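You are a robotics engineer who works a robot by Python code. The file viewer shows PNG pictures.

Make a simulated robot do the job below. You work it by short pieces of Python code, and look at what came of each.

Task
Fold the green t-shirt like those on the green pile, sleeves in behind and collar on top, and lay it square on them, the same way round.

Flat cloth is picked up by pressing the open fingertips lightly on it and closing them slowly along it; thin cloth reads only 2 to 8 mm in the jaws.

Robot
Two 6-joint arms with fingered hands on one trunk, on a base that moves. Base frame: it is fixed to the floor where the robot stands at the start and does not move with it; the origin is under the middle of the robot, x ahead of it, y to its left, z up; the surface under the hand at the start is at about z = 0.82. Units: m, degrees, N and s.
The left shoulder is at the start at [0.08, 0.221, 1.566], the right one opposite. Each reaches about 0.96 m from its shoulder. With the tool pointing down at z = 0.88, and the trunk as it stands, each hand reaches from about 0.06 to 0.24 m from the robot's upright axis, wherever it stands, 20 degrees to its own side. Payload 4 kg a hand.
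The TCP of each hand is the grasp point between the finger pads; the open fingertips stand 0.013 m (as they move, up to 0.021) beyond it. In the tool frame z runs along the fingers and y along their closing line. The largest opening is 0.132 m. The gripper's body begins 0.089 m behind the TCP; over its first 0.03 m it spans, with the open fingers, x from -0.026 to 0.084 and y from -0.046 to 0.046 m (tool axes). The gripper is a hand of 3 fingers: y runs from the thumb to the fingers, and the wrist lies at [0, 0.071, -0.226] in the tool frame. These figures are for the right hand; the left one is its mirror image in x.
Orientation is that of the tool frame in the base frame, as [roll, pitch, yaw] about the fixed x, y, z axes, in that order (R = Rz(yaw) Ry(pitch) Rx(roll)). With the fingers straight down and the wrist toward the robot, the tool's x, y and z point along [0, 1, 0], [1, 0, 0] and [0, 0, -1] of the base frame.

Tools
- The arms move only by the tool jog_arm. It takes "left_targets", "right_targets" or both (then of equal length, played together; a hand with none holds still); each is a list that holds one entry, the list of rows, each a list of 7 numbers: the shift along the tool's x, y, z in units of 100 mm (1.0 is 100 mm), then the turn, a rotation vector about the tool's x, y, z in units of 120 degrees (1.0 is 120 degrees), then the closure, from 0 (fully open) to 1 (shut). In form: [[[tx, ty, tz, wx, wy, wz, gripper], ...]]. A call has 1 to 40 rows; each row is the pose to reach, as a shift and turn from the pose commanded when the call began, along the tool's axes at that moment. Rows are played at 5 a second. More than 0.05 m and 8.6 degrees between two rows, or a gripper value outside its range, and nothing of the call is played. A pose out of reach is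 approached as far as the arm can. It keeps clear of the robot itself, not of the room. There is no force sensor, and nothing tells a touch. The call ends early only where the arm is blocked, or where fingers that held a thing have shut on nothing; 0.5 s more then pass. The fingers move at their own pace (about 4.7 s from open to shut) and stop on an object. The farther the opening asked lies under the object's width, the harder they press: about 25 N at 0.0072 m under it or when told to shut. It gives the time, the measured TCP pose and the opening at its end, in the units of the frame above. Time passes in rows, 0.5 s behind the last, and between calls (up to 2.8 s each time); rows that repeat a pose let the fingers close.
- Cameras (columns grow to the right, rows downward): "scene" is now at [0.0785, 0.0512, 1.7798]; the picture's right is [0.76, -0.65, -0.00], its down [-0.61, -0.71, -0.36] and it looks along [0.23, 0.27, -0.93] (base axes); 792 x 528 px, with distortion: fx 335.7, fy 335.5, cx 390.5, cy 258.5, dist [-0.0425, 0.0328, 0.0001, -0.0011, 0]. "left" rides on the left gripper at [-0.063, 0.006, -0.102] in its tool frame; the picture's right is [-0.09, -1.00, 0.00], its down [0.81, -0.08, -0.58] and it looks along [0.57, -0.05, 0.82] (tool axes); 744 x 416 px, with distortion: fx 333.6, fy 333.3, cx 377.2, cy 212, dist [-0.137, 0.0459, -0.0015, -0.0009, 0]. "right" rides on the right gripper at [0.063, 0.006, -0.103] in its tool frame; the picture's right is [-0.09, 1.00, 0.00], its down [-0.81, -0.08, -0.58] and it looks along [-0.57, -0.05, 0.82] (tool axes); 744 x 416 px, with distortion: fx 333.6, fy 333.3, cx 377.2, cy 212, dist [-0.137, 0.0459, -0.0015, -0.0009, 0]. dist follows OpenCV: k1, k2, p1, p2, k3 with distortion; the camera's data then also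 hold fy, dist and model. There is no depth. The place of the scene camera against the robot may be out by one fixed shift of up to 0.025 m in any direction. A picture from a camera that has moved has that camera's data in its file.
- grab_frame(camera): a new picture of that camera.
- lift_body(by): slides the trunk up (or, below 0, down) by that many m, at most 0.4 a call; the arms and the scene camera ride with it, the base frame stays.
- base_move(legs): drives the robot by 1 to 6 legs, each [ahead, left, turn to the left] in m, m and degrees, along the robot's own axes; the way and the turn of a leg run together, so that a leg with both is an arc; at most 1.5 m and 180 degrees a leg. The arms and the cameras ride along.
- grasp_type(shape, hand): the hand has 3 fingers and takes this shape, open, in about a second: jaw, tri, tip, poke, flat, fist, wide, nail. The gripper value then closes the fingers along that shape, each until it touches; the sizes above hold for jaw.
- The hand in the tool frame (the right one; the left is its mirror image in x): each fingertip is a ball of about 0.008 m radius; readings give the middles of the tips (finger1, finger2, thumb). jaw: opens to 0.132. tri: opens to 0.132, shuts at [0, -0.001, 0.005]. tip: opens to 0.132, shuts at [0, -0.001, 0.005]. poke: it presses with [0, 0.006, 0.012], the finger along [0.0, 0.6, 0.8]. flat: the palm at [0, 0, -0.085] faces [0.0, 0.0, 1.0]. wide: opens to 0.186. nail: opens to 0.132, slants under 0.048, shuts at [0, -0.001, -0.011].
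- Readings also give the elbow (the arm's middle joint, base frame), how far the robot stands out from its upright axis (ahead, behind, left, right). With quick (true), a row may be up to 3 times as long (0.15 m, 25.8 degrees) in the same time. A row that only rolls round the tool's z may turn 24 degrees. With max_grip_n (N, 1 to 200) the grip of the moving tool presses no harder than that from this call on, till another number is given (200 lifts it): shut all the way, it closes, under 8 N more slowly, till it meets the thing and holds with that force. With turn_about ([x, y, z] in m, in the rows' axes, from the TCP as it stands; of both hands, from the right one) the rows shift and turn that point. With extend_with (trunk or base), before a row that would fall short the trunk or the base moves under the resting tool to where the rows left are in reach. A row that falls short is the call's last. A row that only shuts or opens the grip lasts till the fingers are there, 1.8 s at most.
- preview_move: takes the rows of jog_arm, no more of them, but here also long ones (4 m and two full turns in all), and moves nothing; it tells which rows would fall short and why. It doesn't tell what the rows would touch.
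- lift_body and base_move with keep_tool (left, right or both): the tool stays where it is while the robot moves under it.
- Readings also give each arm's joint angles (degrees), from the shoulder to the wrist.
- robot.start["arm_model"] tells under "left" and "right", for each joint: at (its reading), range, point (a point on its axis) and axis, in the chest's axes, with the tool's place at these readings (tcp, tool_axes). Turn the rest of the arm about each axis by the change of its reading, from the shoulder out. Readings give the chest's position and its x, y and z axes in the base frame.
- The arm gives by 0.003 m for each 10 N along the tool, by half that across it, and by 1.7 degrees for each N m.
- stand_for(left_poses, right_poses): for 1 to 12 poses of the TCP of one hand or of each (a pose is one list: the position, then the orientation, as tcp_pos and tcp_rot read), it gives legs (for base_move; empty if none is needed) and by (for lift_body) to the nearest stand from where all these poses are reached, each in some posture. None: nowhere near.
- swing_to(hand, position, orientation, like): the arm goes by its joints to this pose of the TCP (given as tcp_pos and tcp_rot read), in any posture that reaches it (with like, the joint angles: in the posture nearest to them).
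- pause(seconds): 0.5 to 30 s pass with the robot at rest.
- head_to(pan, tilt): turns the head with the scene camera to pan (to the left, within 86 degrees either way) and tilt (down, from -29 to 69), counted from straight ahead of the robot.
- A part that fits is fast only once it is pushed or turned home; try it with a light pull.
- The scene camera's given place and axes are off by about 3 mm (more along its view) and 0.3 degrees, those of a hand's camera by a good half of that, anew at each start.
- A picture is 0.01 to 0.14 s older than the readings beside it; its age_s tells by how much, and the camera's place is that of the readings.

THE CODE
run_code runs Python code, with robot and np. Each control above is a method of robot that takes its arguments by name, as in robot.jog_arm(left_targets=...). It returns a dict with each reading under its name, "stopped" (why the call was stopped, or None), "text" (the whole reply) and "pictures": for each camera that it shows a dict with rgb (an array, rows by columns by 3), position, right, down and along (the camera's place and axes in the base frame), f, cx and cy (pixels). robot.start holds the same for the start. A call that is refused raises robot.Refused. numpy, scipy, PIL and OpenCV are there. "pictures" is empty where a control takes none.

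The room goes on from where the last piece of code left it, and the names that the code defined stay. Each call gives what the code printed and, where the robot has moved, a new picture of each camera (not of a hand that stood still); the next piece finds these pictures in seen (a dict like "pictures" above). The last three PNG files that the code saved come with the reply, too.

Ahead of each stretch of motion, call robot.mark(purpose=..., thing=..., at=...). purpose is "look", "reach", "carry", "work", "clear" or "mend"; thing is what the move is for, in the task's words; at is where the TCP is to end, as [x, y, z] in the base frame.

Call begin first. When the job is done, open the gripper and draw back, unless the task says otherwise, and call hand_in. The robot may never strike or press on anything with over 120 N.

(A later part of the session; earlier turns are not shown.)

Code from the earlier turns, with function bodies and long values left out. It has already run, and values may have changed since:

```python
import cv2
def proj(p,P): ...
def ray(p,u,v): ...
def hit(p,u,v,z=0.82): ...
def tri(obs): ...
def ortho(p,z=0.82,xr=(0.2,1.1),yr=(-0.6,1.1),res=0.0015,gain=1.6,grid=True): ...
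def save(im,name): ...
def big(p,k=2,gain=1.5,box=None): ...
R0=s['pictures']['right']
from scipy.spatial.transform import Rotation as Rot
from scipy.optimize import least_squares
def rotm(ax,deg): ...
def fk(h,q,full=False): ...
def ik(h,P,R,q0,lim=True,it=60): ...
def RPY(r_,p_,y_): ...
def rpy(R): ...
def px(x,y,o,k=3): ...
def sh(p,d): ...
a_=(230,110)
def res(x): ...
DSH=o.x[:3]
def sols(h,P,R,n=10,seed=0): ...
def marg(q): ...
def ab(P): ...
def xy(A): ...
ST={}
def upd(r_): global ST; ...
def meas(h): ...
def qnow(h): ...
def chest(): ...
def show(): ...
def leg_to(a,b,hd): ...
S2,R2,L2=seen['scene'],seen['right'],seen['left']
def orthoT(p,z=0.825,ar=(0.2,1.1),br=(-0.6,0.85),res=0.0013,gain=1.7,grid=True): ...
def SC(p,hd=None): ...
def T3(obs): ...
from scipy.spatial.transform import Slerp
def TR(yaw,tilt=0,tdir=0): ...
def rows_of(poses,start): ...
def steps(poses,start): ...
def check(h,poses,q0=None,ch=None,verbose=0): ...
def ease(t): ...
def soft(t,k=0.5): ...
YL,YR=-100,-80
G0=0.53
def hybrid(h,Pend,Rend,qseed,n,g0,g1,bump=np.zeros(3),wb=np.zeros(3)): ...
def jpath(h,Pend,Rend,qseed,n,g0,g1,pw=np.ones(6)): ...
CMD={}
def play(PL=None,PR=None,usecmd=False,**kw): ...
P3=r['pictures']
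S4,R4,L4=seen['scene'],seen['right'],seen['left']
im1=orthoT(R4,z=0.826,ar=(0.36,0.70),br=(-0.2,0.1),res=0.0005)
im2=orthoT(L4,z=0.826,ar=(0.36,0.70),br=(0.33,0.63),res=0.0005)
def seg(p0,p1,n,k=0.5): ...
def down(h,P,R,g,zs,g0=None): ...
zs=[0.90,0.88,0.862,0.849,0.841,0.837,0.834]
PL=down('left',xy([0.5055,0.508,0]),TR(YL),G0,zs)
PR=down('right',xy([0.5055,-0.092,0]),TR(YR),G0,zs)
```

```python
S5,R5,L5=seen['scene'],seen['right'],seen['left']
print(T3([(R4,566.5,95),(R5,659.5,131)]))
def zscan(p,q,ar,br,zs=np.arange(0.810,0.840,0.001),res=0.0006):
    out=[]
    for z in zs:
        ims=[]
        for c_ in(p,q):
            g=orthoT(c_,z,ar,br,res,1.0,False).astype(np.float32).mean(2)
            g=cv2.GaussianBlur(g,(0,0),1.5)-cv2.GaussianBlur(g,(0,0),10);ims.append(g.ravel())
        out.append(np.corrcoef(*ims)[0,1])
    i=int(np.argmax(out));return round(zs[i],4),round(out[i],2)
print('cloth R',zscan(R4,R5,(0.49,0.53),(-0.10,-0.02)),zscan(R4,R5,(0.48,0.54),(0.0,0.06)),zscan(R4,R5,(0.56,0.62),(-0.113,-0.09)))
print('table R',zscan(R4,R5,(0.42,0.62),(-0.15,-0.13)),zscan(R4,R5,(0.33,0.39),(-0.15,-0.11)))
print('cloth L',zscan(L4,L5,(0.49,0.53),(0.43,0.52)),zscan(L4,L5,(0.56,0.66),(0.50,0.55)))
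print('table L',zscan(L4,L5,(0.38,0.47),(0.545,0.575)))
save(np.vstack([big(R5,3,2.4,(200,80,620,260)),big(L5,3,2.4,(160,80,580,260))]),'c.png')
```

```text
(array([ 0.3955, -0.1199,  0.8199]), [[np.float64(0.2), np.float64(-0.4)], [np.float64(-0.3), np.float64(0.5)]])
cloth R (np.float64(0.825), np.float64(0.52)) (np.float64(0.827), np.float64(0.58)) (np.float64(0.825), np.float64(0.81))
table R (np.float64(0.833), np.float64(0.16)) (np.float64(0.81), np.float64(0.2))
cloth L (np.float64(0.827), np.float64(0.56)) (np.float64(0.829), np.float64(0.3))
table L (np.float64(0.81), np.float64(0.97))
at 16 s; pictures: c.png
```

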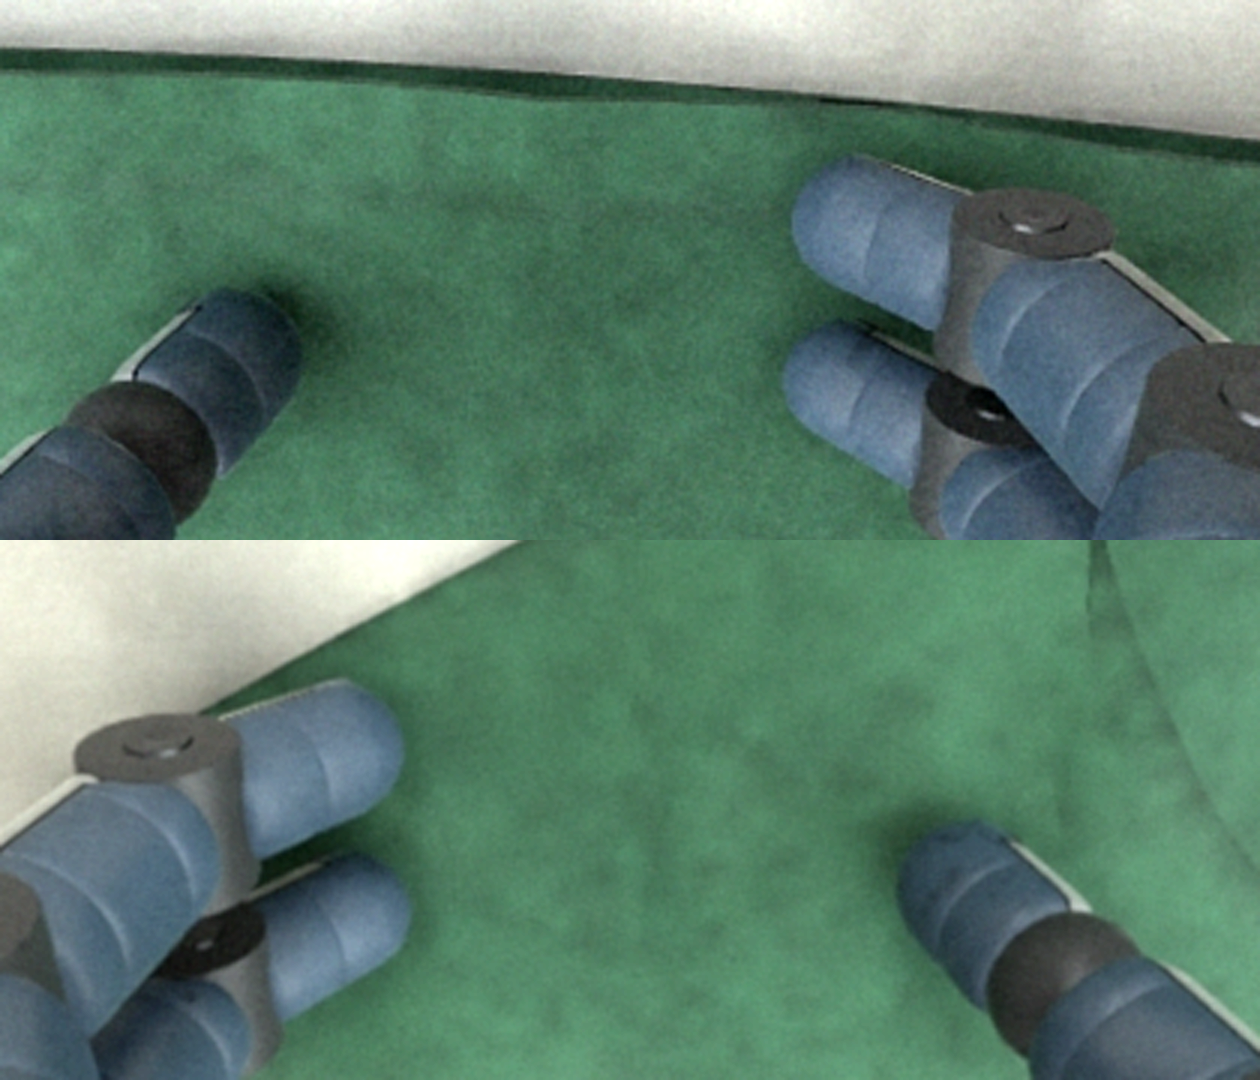

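```python
robot.mark(purpose="work", thing="green t-shirt: pinch the near fold line", at=list(xy([0.5055,0.508,0.833])))
PL=[(xy([0.5055,0.508,z]),TR(YL,-0.8),G0) for z in(0.832,0.8305)];PR=[(xy([0.5055,-0.092,z]),TR(YR,-0.8),G0) for z in(0.832,0.8305)]
r=play(PL,PR,usecmd=True);print(ST['left_fingertips'],ST['right_fingertips'])
zl,zr=ST['left_tcp_pos'][2],ST['right_tcp_pos'][2]
if min(zl,zr)>0.8335:
    gs=np.linspace(G0,1,16)[1:].tolist()+[1,1]
    PL=[(PL[-1][0],PL[-1][1],g) for g in gs];PR=[(PR[-1][0],PR[-1][1],g) for g in gs]
    r=play(PL,PR,usecmd=True);print(ST['left_fingertips'],ST['right_fingertips'])
```

```text
left ab [0.506  0.5078 0.8358] [ 179.6   -0.1 -100. ] w 0.0616 q [ 14.1  -3.3 104.1  16.8 -64.7 153.7]
right ab [ 0.5055 -0.0923  0.8356] [179.5   0.1 -80.2] w 0.062 q [ 15.3  -3.  103.7  17.4 -65.1 152.7]
t 16.8 base ab [0.014 0.211] -0.2 chest z 1.4116 stopped None
[[-0.0118, 0.0383, 0.0056], [0.012, 0.0395, 0.005], [-0.0002, -0.04, 0.0041]] [[0.0121, 0.0386, 0.005], [-0.0114, 0.0384, 0.0045], [0.0, -0.0401, 0.0035]]
left ab [0.5059 0.5079 0.8334] [ 179.3   -0.1 -100. ] w 0.0147 q [ 14.1  -3.3 103.8  16.7 -64.7 153.7]
right ab [ 0.5051 -0.0921  0.8332] [179.2   0.2 -80.2] w 0.0104 q [ 15.2  -3.  103.5  17.4 -65.2 152.7]
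t 23.1 base ab [0.014 0.211] -0.2 chest z 1.4113 stopped None
[[-0.0115, 0.0106, 0.0028], [0.0122, 0.0101, 0.0032], [0.0001, -0.0092, 0.0011]] [[0.0115, 0.0084, 0.0016], [-0.0114, 0.0075, 0.003], [0.0006, -0.0061, 0.0009]]
at 23 s; pictures: scene, right, left
```

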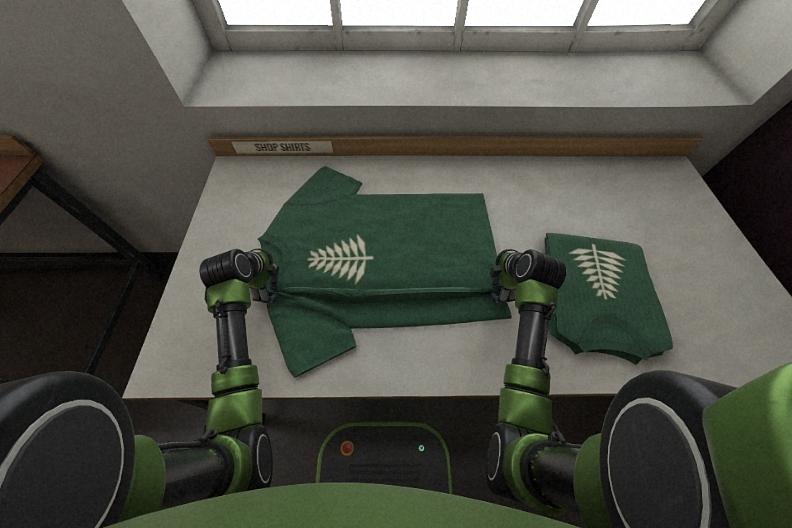

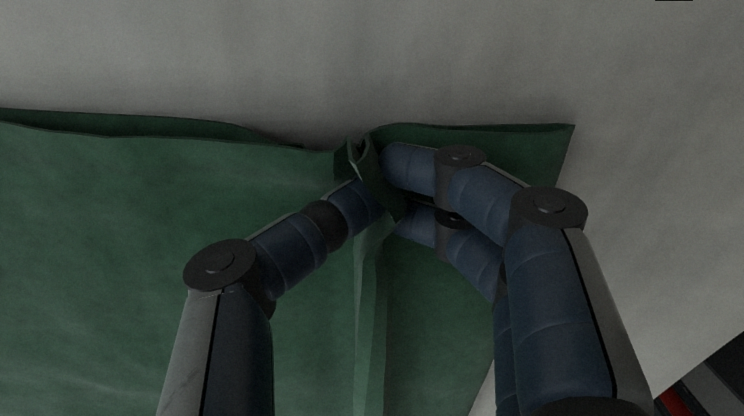

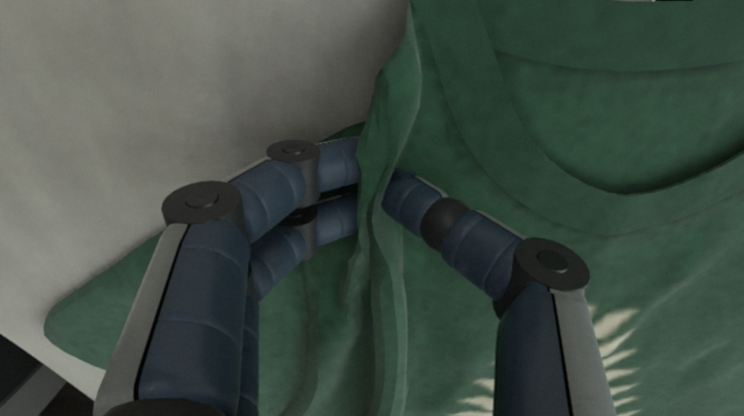

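```python
S6,R6,L6=seen['scene'],seen['right'],seen['left']
save(big(R6,6,2.8,(270,100,470,260)),'a.png')
save(big(S6,3,1.8,(220,150,560,400)),'b.png')
```

```text
at 23 s; pictures: a.png, b.png
```

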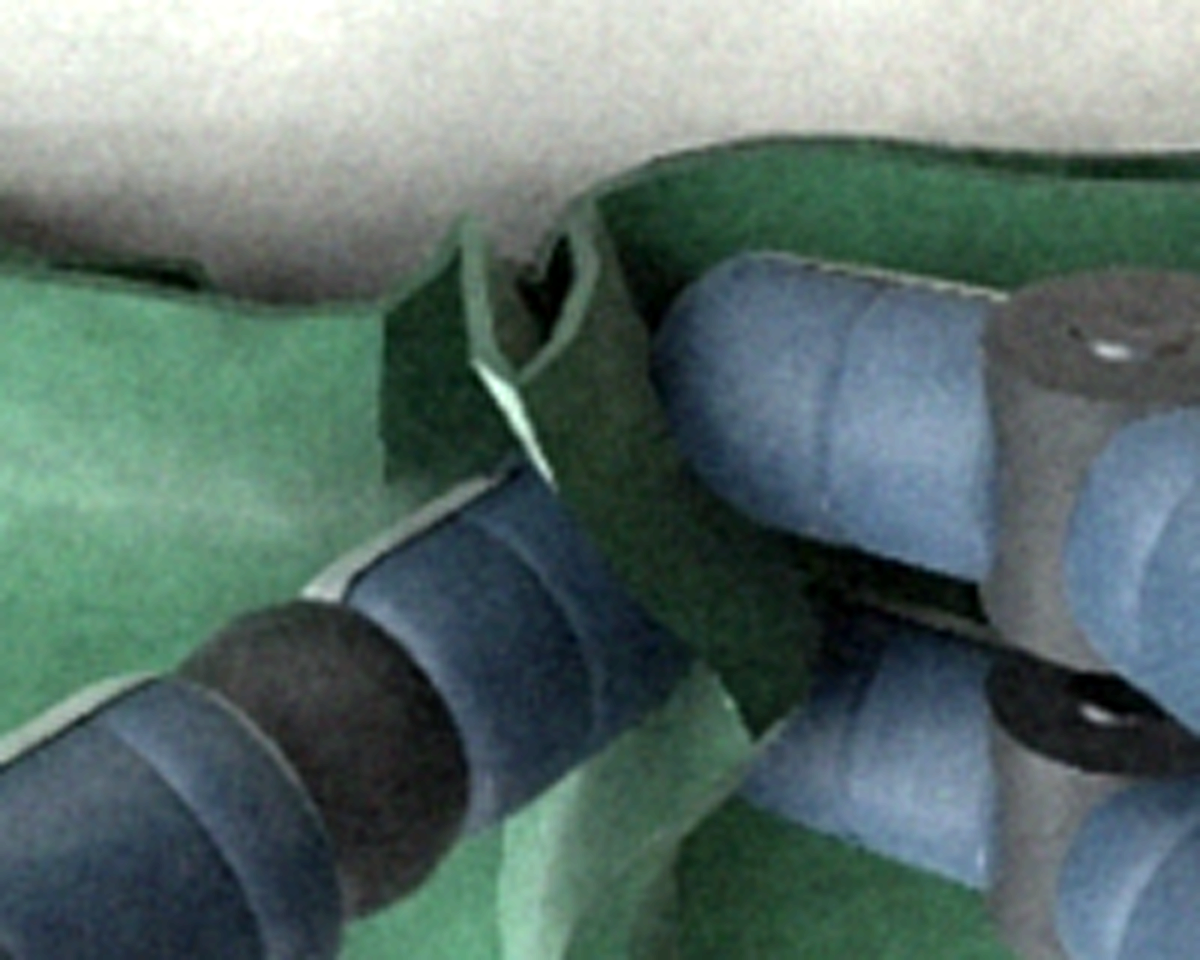

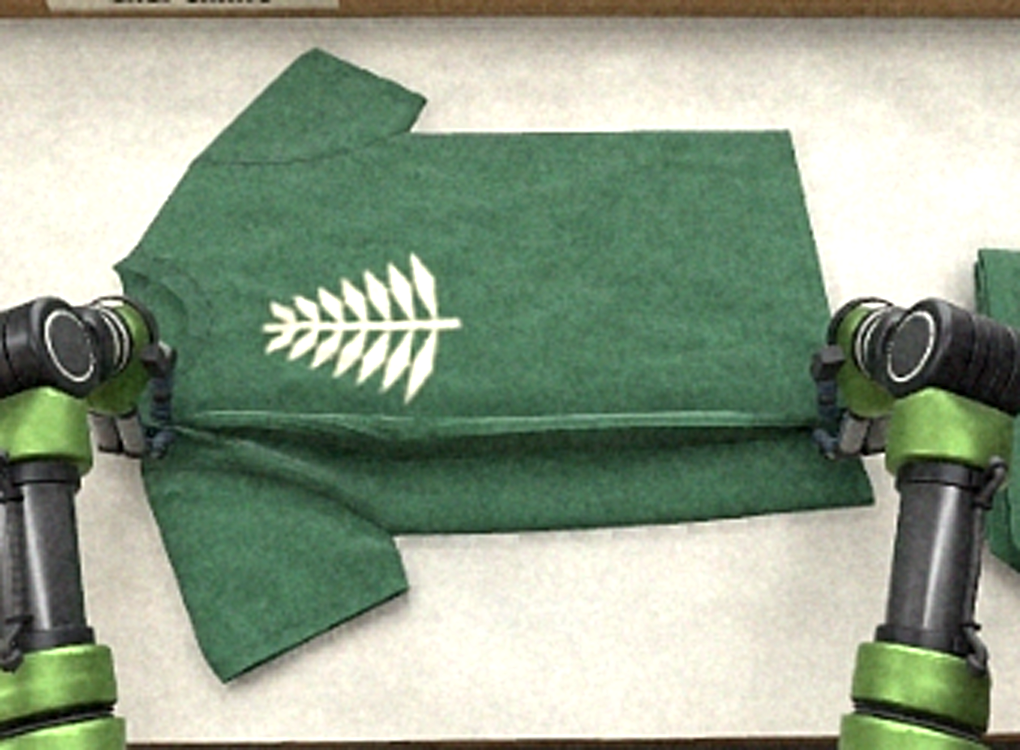

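```python
from scipy.interpolate import PchipInterpolator
def curve(keys,n,k=0.5):
    """keys rows: a,b,z,yaw,tilt,g ; arc-length spline"""
    K=np.array(keys,float);d=np.r_[0,np.cumsum(np.linalg.norm(np.diff(K[:,[0,2]],axis=0),axis=1)+1e-4)]
    f=PchipInterpolator(d/d[-1],K);out=[]
    for i in range(1,n+1):
        v=f(soft(i/n,k));out.append((xy(v[:3]),TR(v[3],v[4]),v[5]))
    return out
def liftkeys(b,sg,y): return [(0.5055,b,0.8305,y,-0.8,1),(0.512,b,0.86,y,0,1),(0.57,b+sg*0.003,0.95,y,0,1),(0.69,b+sg*0.004,1.085,y,0,1)]
PL=curve(liftkeys(0.508,1,YL),16,0.7);PR=curve(liftkeys(-0.092,-1,YR),16,0.7)
check('left',PL);check('right',PR);print(steps(PL,CMD['left']))
robot.mark(purpose="work", thing="green t-shirt: fold the near side and sleeve in behind", at=list(xy([0.69,0.512,1.085])))
r=play(PL,PR,usecmd=True)
```

```text
left err 0.0000 min [ 10.  -2.  92.  13. -90. 154.] max [ 14.  36. 108.  17. -65. 164.] end [ 10.  36.  92.  13. -90. 164.] dq 3.6
right err 0.0000 min [ 10.  -2.  92.  13. -90. 153.] max [ 15.  36. 108.  17. -66. 164.] end [ 10.  36.  92.  13. -90. 164.] dq 3.6
(np.float64(0.0266), np.float64(0.4))
left ab [0.6902 0.512  1.0847] [ 179.8    0.  -100. ] w 0.0129 q [  9.9  35.   94.3  12.6 -91.  164.7]
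right ab [ 0.6904 -0.0962  1.084 ] [179.5   0.2 -80.2] w 0.0097 q [ 10.6  35.3  93.5  13.  -91.  164.3]
t 26.9 base ab [0.014 0.211] -0.2 chest z 1.4113 stopped None
at 27 s; pictures: scene, right, left
```

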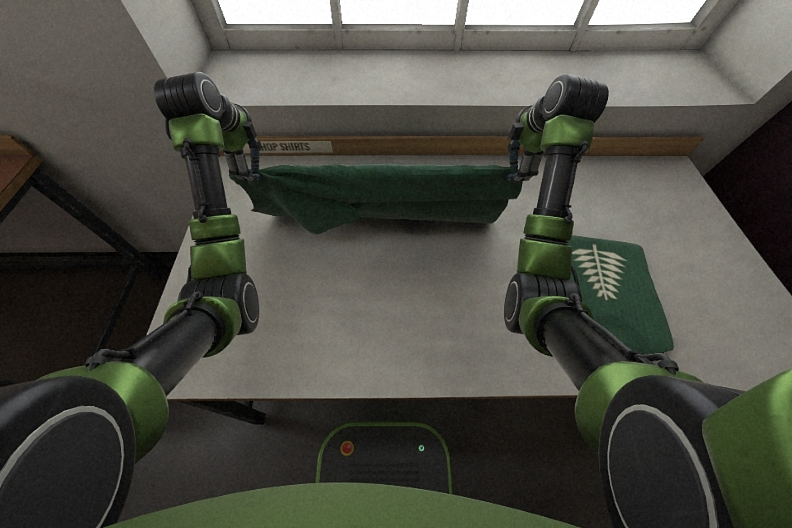

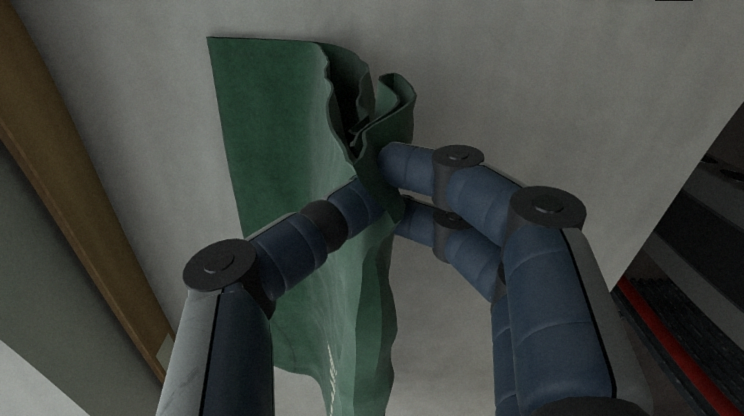

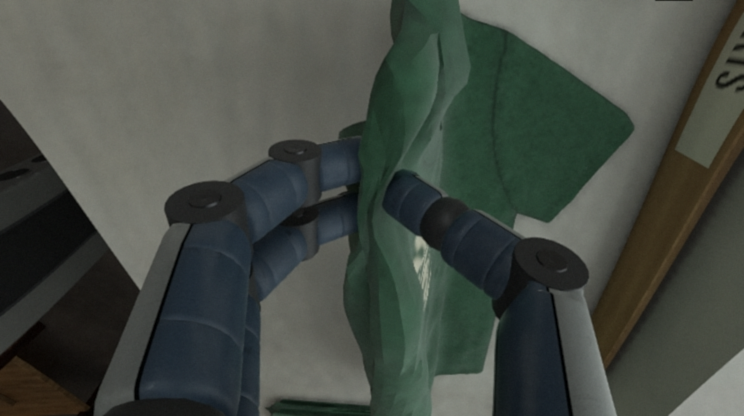

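```python
S7,R7,L7=seen['scene'],seen['right'],seen['left']
save(big(R7,6,3.0,(270,20,460,200)),'a.png')
save(big(S7,4,2.8,(220,140,540,260)),'b.png')
save(big(L7,3,2.4,(280,0,660,416)),'c.png')
```

```text
at 27 s; pictures: a.png, b.png, c.png
```

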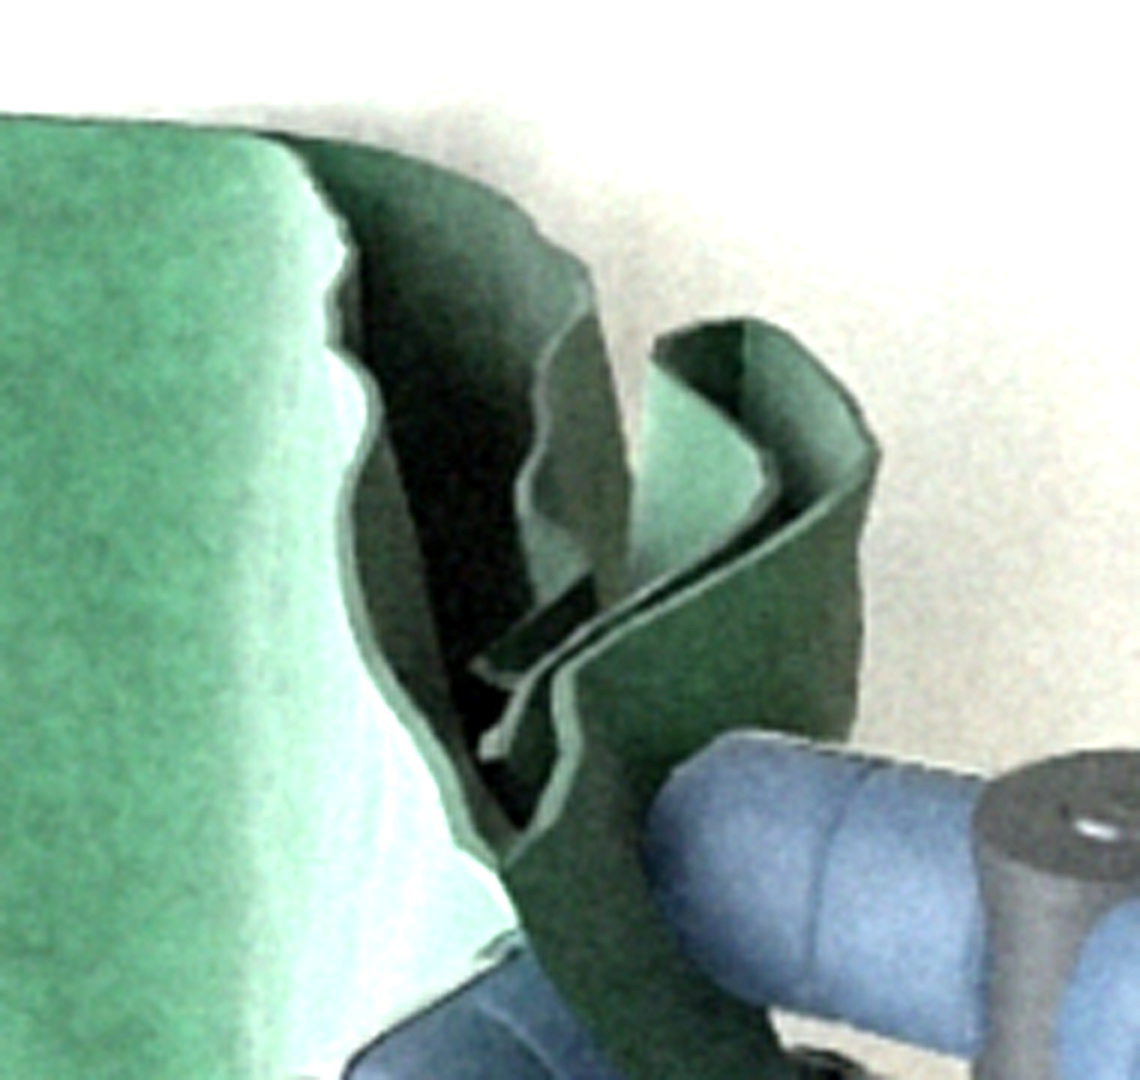

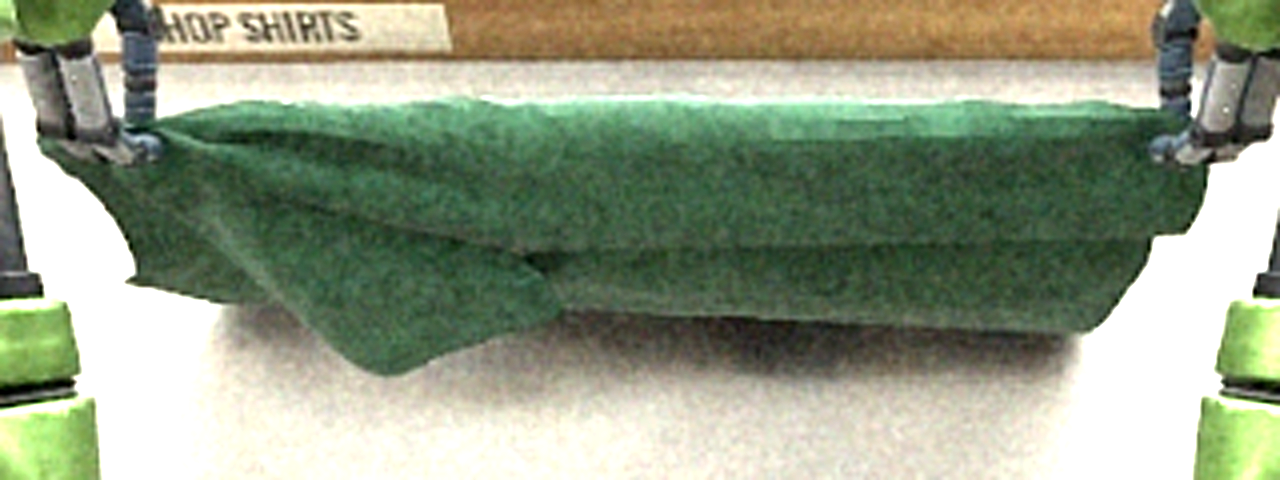

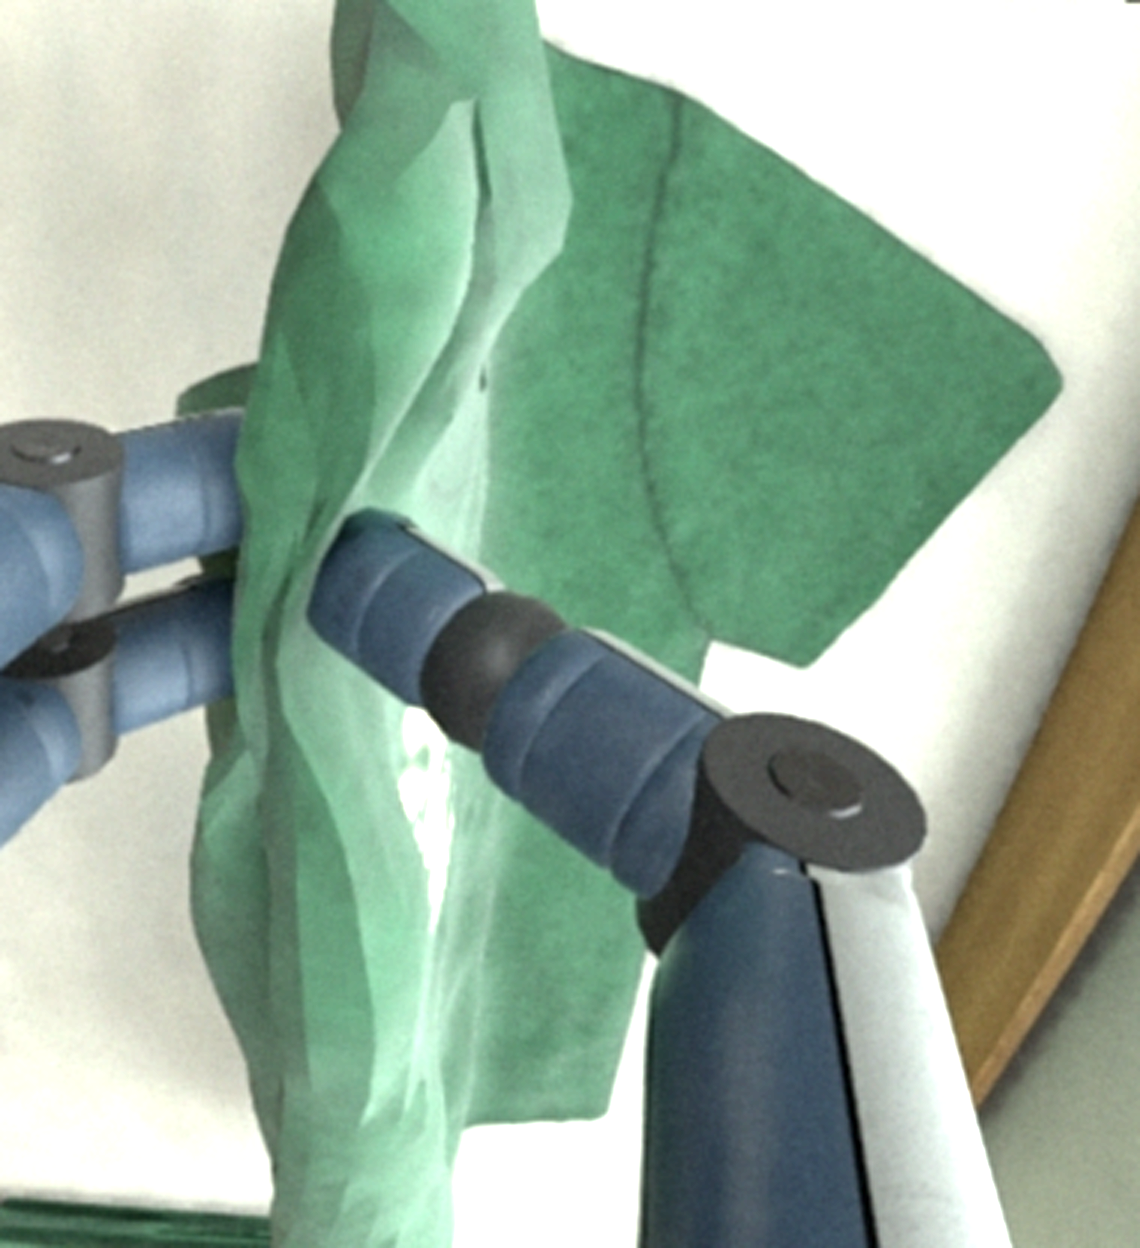

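```python
print('far hem',ab(hit(R7,207,37,0.821)),'far sleeve',ab(hit(L7,634,126,0.823)))
def laykeys(b,y): return [(0.69,b,1.085,y,0,1),(0.655,b,1.04,y,3,1),(0.60,b,0.98,y,11,1),(0.535,b,0.912,y,21,1),(0.48,b,0.866,y,28,1),(0.445,b,0.851,y,30,1)]
PL=curve(laykeys(0.512,YL),22,0.6);PR=curve(laykeys(-0.096,YR),22,0.6)
check('left',PL);check('right',PR);print(steps(PL,CMD['left']))
pv=robot.preview_move(left_targets=[rows_of(PL,CMD['left'])],right_targets=[rows_of(PR,CMD['right'])]);print(pv['text'][:200])
if 'every row' in pv['text']:
    robot.mark(purpose="work", thing="green t-shirt: fold the near side and sleeve in behind", at=list(xy([0.445,0.512,0.851])))
    r=play(PL,PR,usecmd=True)
```

```text
far hem [ 0.8638 -0.107   0.821 ] far sleeve [0.9946 0.422  0.823 ]
left err 0.0000 min [ 10. -27.  94.  13. -90. 110.] max [ 27.  34. 116.  58. -38. 164.] end [ 27. -27. 115.  58. -38. 110.] dq 5.7
right err 0.0000 min [ 10. -26.  94.  13. -90. 109.] max [ 28.  34. 116.  59. -39. 164.] end [ 28. -26. 115.  59. -39. 109.] dq 5.7
(np.float64(0.0202), np.float64(2.2))
left hand would fall short: row 20, 21, 22 (row 20: the arm would meet the robot's body; short by 0.012 m and 1.0 degrees; the last pose is in reach with the trunk moved by 0.1 m; with extend_with the
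at 28 s; pictures: scene
```

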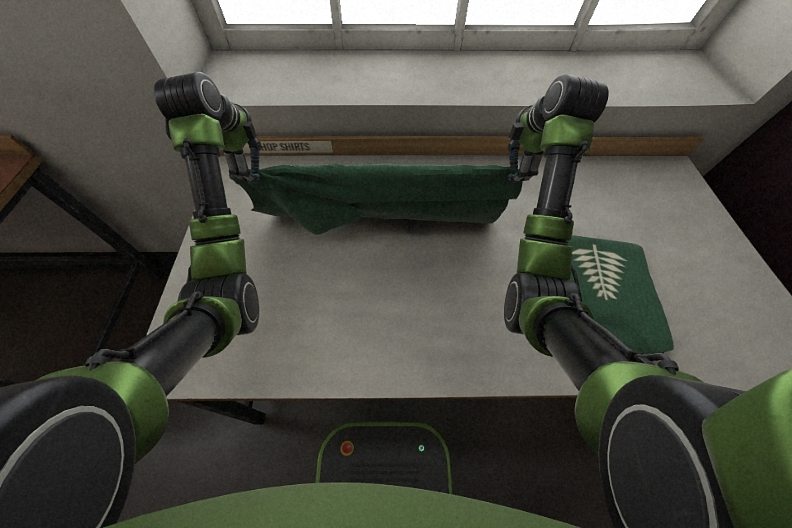

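```python
def laykeys(b,y): return [(0.69,b,1.085,y,0,1),(0.655,b,1.04,y,2,1),(0.60,b,0.98,y,8,1),(0.535,b,0.912,y,16,1),(0.483,b,0.866,y,21,1),(0.45,b,0.850,y,22,1)]
PL=curve(laykeys(0.512,YL),22,0.6);PR=curve(laykeys(-0.096,YR),22,0.6)
check('left',PL);check('right',PR)
def prev(PL=None,PR=None,usecmd=True):
    a={h+'_targets':[rows_of(p,CMD[h] if usecmd else meas(h))] for h,p in(('left',PL),('right',PR)) if p is not None}
    t=robot.preview_move(**a)['text'];ok='every row' in t and 'short' not in t
    print('preview:',t.split('\n')[0] if ok else t);return ok
if prev(PL,PR):
    robot.mark(purpose="work", thing="green t-shirt: fold the near side and sleeve in behind", at=list(xy([0.45,0.512,0.85])))
    r=play(PL,PR,usecmd=True)
```

```text
left err 0.0000 min [ 10. -23.  94.  13. -90. 127.] max [ 24.  34. 116.  41. -43. 164.] end [ 24. -23. 116.  41. -43. 127.] dq 3.9
right err 0.0000 min [ 10. -23.  94.  13. -90. 126.] max [ 25.  34. 116.  42. -44. 164.] end [ 25. -23. 116.  42. -44. 126.] dq 3.9
preview: every row is in reach
left ab [0.4529 0.5116 0.8515] [-158.5    3.5  -99.4] w 0.0125 q [ 23.3 -22.8 116.6  40.7 -43.7 128.3]
right ab [ 0.45   -0.0957  0.8504] [-158.5   -3.7  -80.9] w 0.0097 q [ 24.9 -22.8 116.3  41.9 -44.3 126.5]
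t 32.5 base ab [0.014 0.211] -0.2 chest z 1.4113 stopped None
at 33 s; pictures: scene, right, left
```

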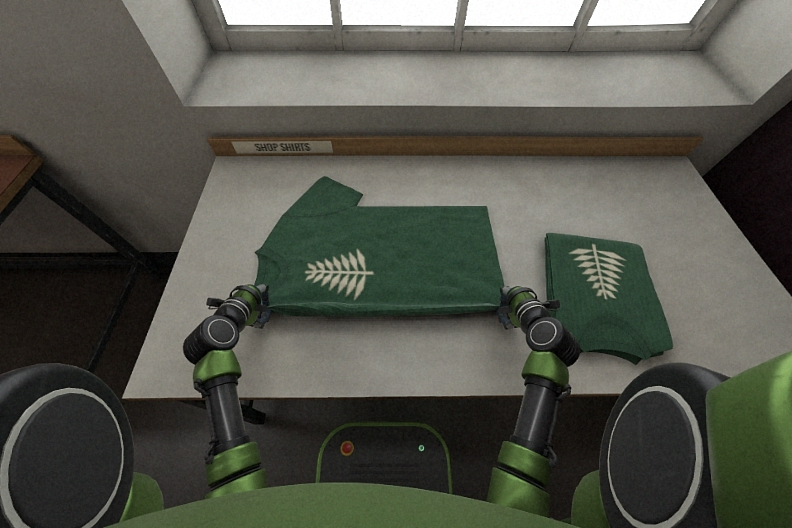

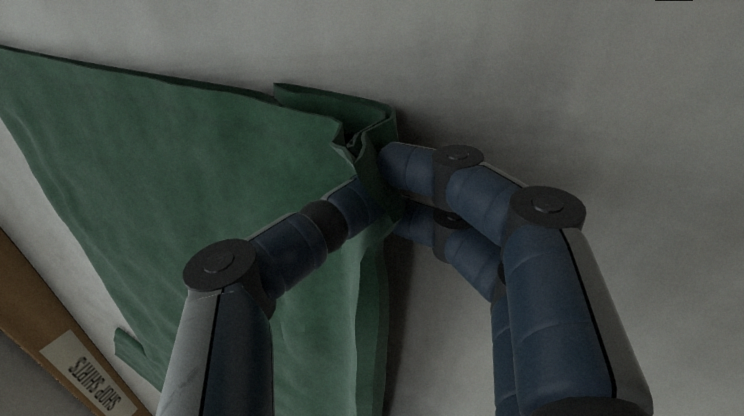

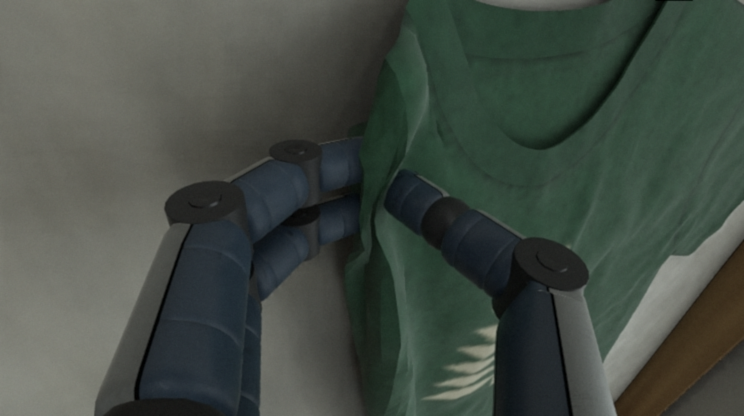

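```python
S8,R8,L8=seen['scene'],seen['right'],seen['left']
o4=(240,150)
known=[((0.3965,-0.120,0.821),px(824,548,o4)),((0.890,-0.117,0.821),px(735,113,o4)),((0.3945,0.287,0.821),px(336,553,o4)),((0.891,0.2945,0.822),px(360,113,o4)),
 ((0.938,0.2766,0.823),px(378,81,o4)),((0.6435,0.2335,0.826),px(407,298,o4)),((0.641,0.424,0.826),px(212,301,o4)),((0.716,0.582,0.822),px(65,240,o4)),((1.025,0.410,0.823),px(267,29,o4))]
def scam(p,x):
    q=dict(p);B=np.array([p['right'],p['down'],p['along']]).T
    B2=B@Rot.from_rotvec(x[3:6]).as_matrix();q['right'],q['down'],q['along']=B2.T
    hd=np.degrees(np.arctan2(p['right'][0],-p['right'][1]))
    q['position']=np.array(p['position'])+rotm([0,0,1],hd)@x[:3];return q
tipsW=[]
def f(x):
    q=scam(S4,x)
    e=[proj(q,xy(P))-uv for P,uv in known]
    return np.r_[np.concatenate(e),(x[:3]-DSH)/0.01,np.degrees(x[3:])/0.3]
o=least_squares(f,np.r_[DSH,0,0,0]);XS=o.x;print(XS[:3],np.degrees(XS[3:]),np.round(o.fun,1))
def SC(p): return scam(p,XS)
save(orthoT(SC(S8),z=0.827,ar=(0.25,1.05),br=(-0.6,0.7),res=0.001),'a.png')
save(big(R8,6,3.0,(250,60,450,240)),'b.png')
```

```text
[-0.0109 -0.023  -0.0068] [-0.0601 -0.1568 -0.0068] [-0.   0.4  0.   0.4  0.6 -0.3 -0.3 -0.3 -0.2 -0.2  0.7  0.4 -0.5  0.1 -0.2  0.3 -0.3 -0.6 -1.6  0.1  0.3 -0.2 -0.5 -0. ]
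at 33 s; pictures: a.png, b.png
```

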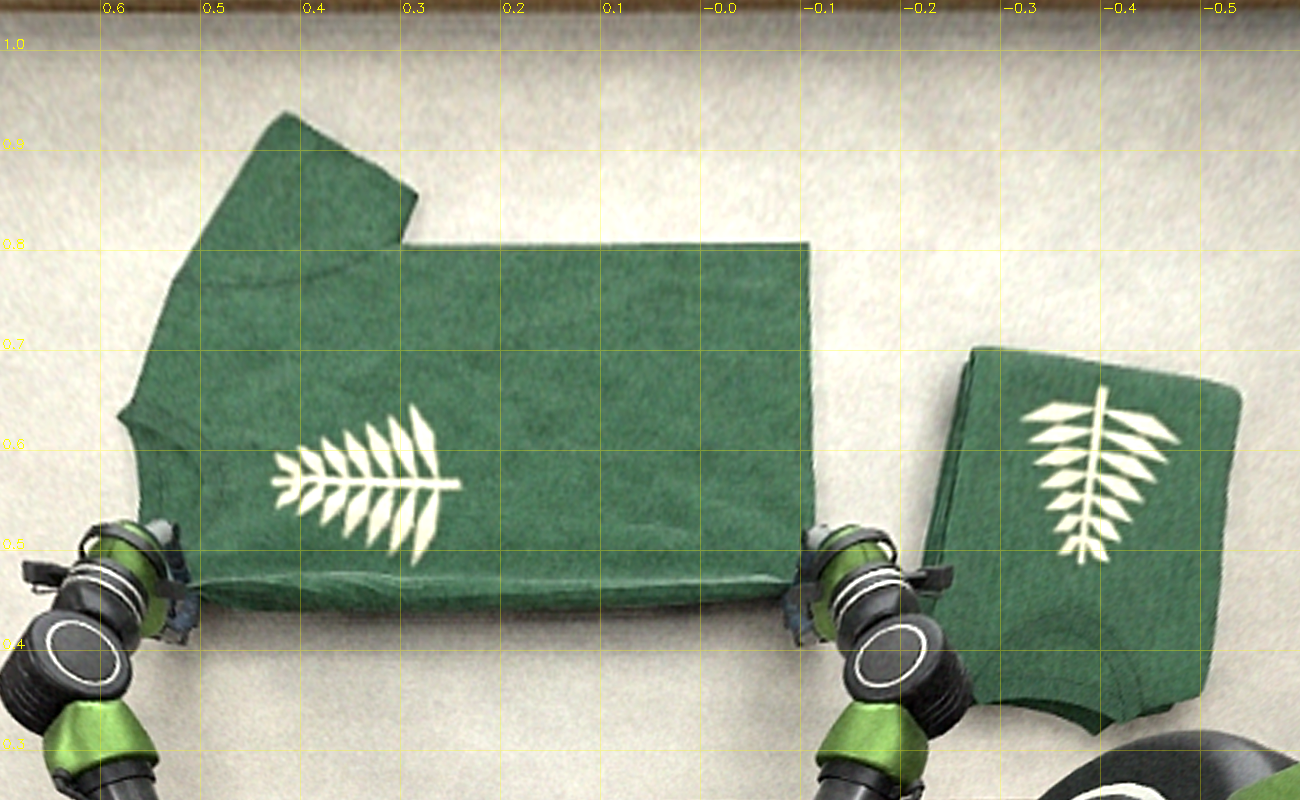

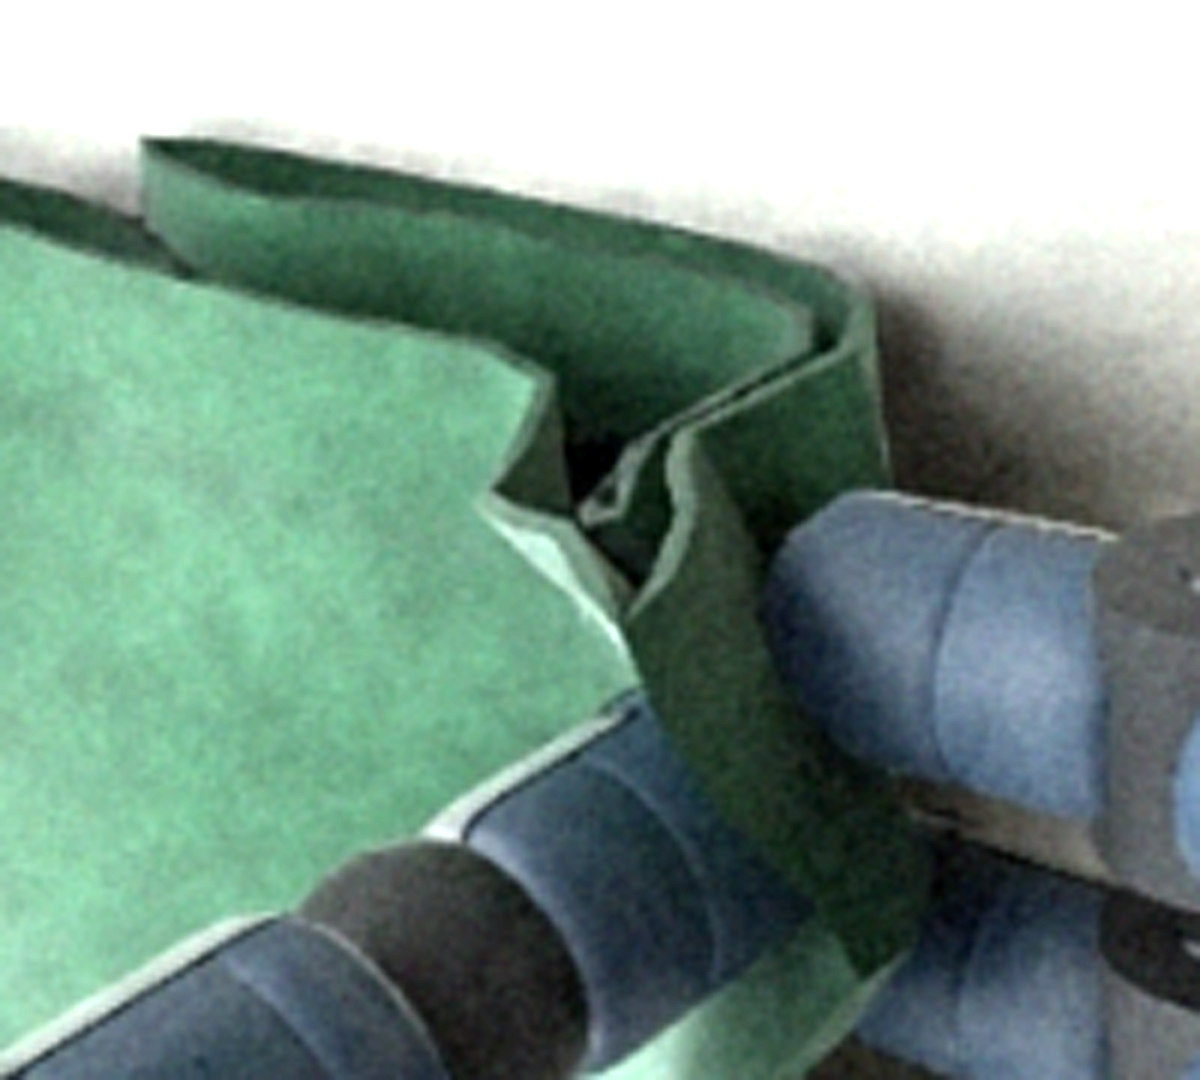

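```python
def rel(b,y):
    P=[(xy([0.447,b,0.846]),TR(y,20),1),(xy([0.444,b,0.843]),TR(y,18),1)]
    P+=[(xy([0.444,b,z]),TR(y,18),g) for z,g in zip([.843,.844,.845,.846,.848,.852],[.95,.9,.85,.8,.76,.72])]
    return P
def over(b,b2,y): return curve([(0.444,b,0.852,y,18,.72),(0.444,b,0.885,y,15,.64),(0.49,b,0.925,y,9,.56),(0.60,b2,0.93,y,2,G0),(0.69,b2,0.91,y,-0.8,G0)],14,0.5)
PL=rel(0.512,YL);PR=rel(-0.096,YR);PL2=over(.512,.515,YL);PR2=over(-.096,-.084,YR)
check('left',PL+PL2);check('right',PR+PR2)
if prev(PL+PL2,PR+PR2):
    robot.mark(purpose="reach", thing="green t-shirt: let go of the near fold, on to the far fold line", at=list(xy([0.69,0.515,0.91])))
    r=play(PL+PL2,PR+PR2,usecmd=True)
```

```text
left err 0.0000 min [ 10. -22.  76.  14. -74. 130.] max [ 23.  27. 124.  38. -45. 159.] end [ 10.  27.  76.  14. -66. 159.] dq 5.7
right err 0.0000 min [  9. -22.  76.  13. -74. 129.] max [ 24.  27. 124.  39. -46. 160.] end [  9.  27.  76.  13. -66. 160.] dq 5.7
preview: every row is in reach
left ab [0.6928 0.5152 0.9113] [ 179.5   -0.3 -100.1] w 0.0607 q [ 10.3  26.3  78.   14.2 -67.1 158.6]
right ab [ 0.6896 -0.0849  0.9095] [179.   0. -80.] w 0.0608 q [  9.3  25.8  78.5  13.1 -67.3 159.6]
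t 41.4 base ab [0.014 0.211] -0.2 chest z 1.4113 stopped None
at 41 s; pictures: scene, right, left
```

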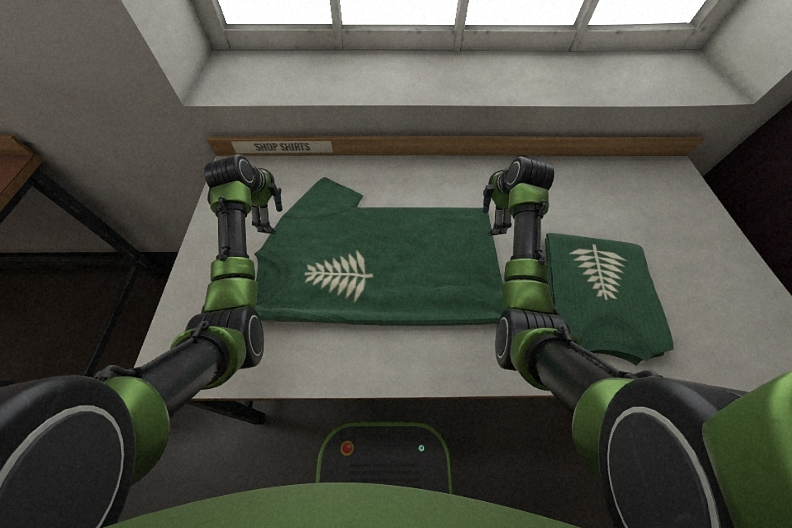

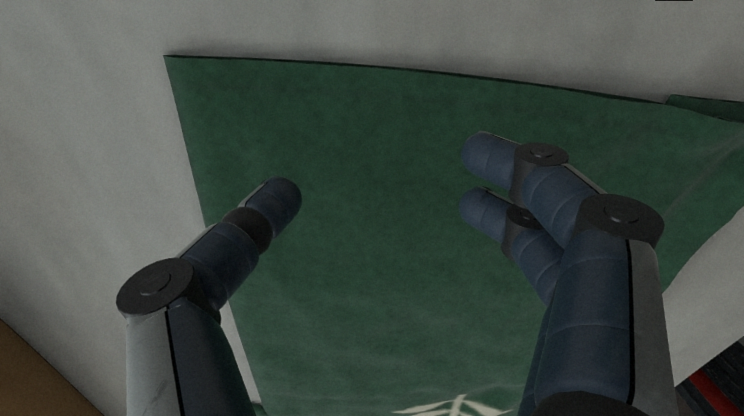

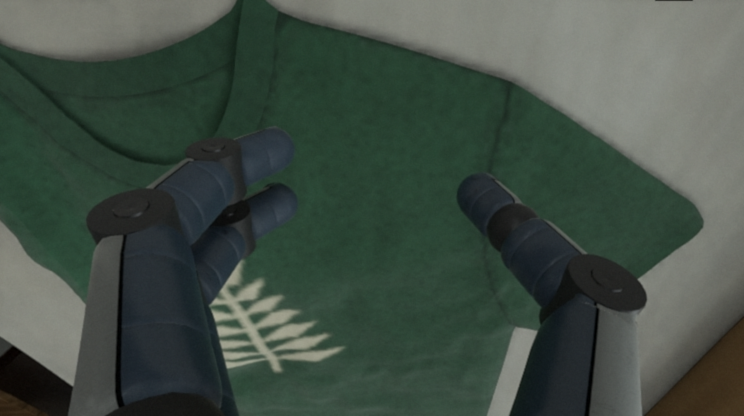

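```python
S9,R9,L9=seen['scene'],seen['right'],seen['left']
save(orthoT(SC(S9),z=0.829,ar=(0.25,1.05),br=(-0.6,0.7),res=0.001,gain=2.0),'a.png')
im1=orthoT(R9,z=0.826,ar=(0.40,0.86),br=(-0.2,0.15),res=0.0006,gain=2.2);im2=orthoT(L9,z=0.826,ar=(0.40,0.86),br=(0.28,0.63),res=0.0006,gain=2.2)
save(np.hstack([im2,im1]),'b.png')
save(orthoT(SC(S9),z=0.85,ar=(0.28,0.75),br=(-0.6,-0.15),res=0.0005,gain=2.0),'c.png')
```

```text
at 41 s; pictures: a.png, b.png, c.png
```

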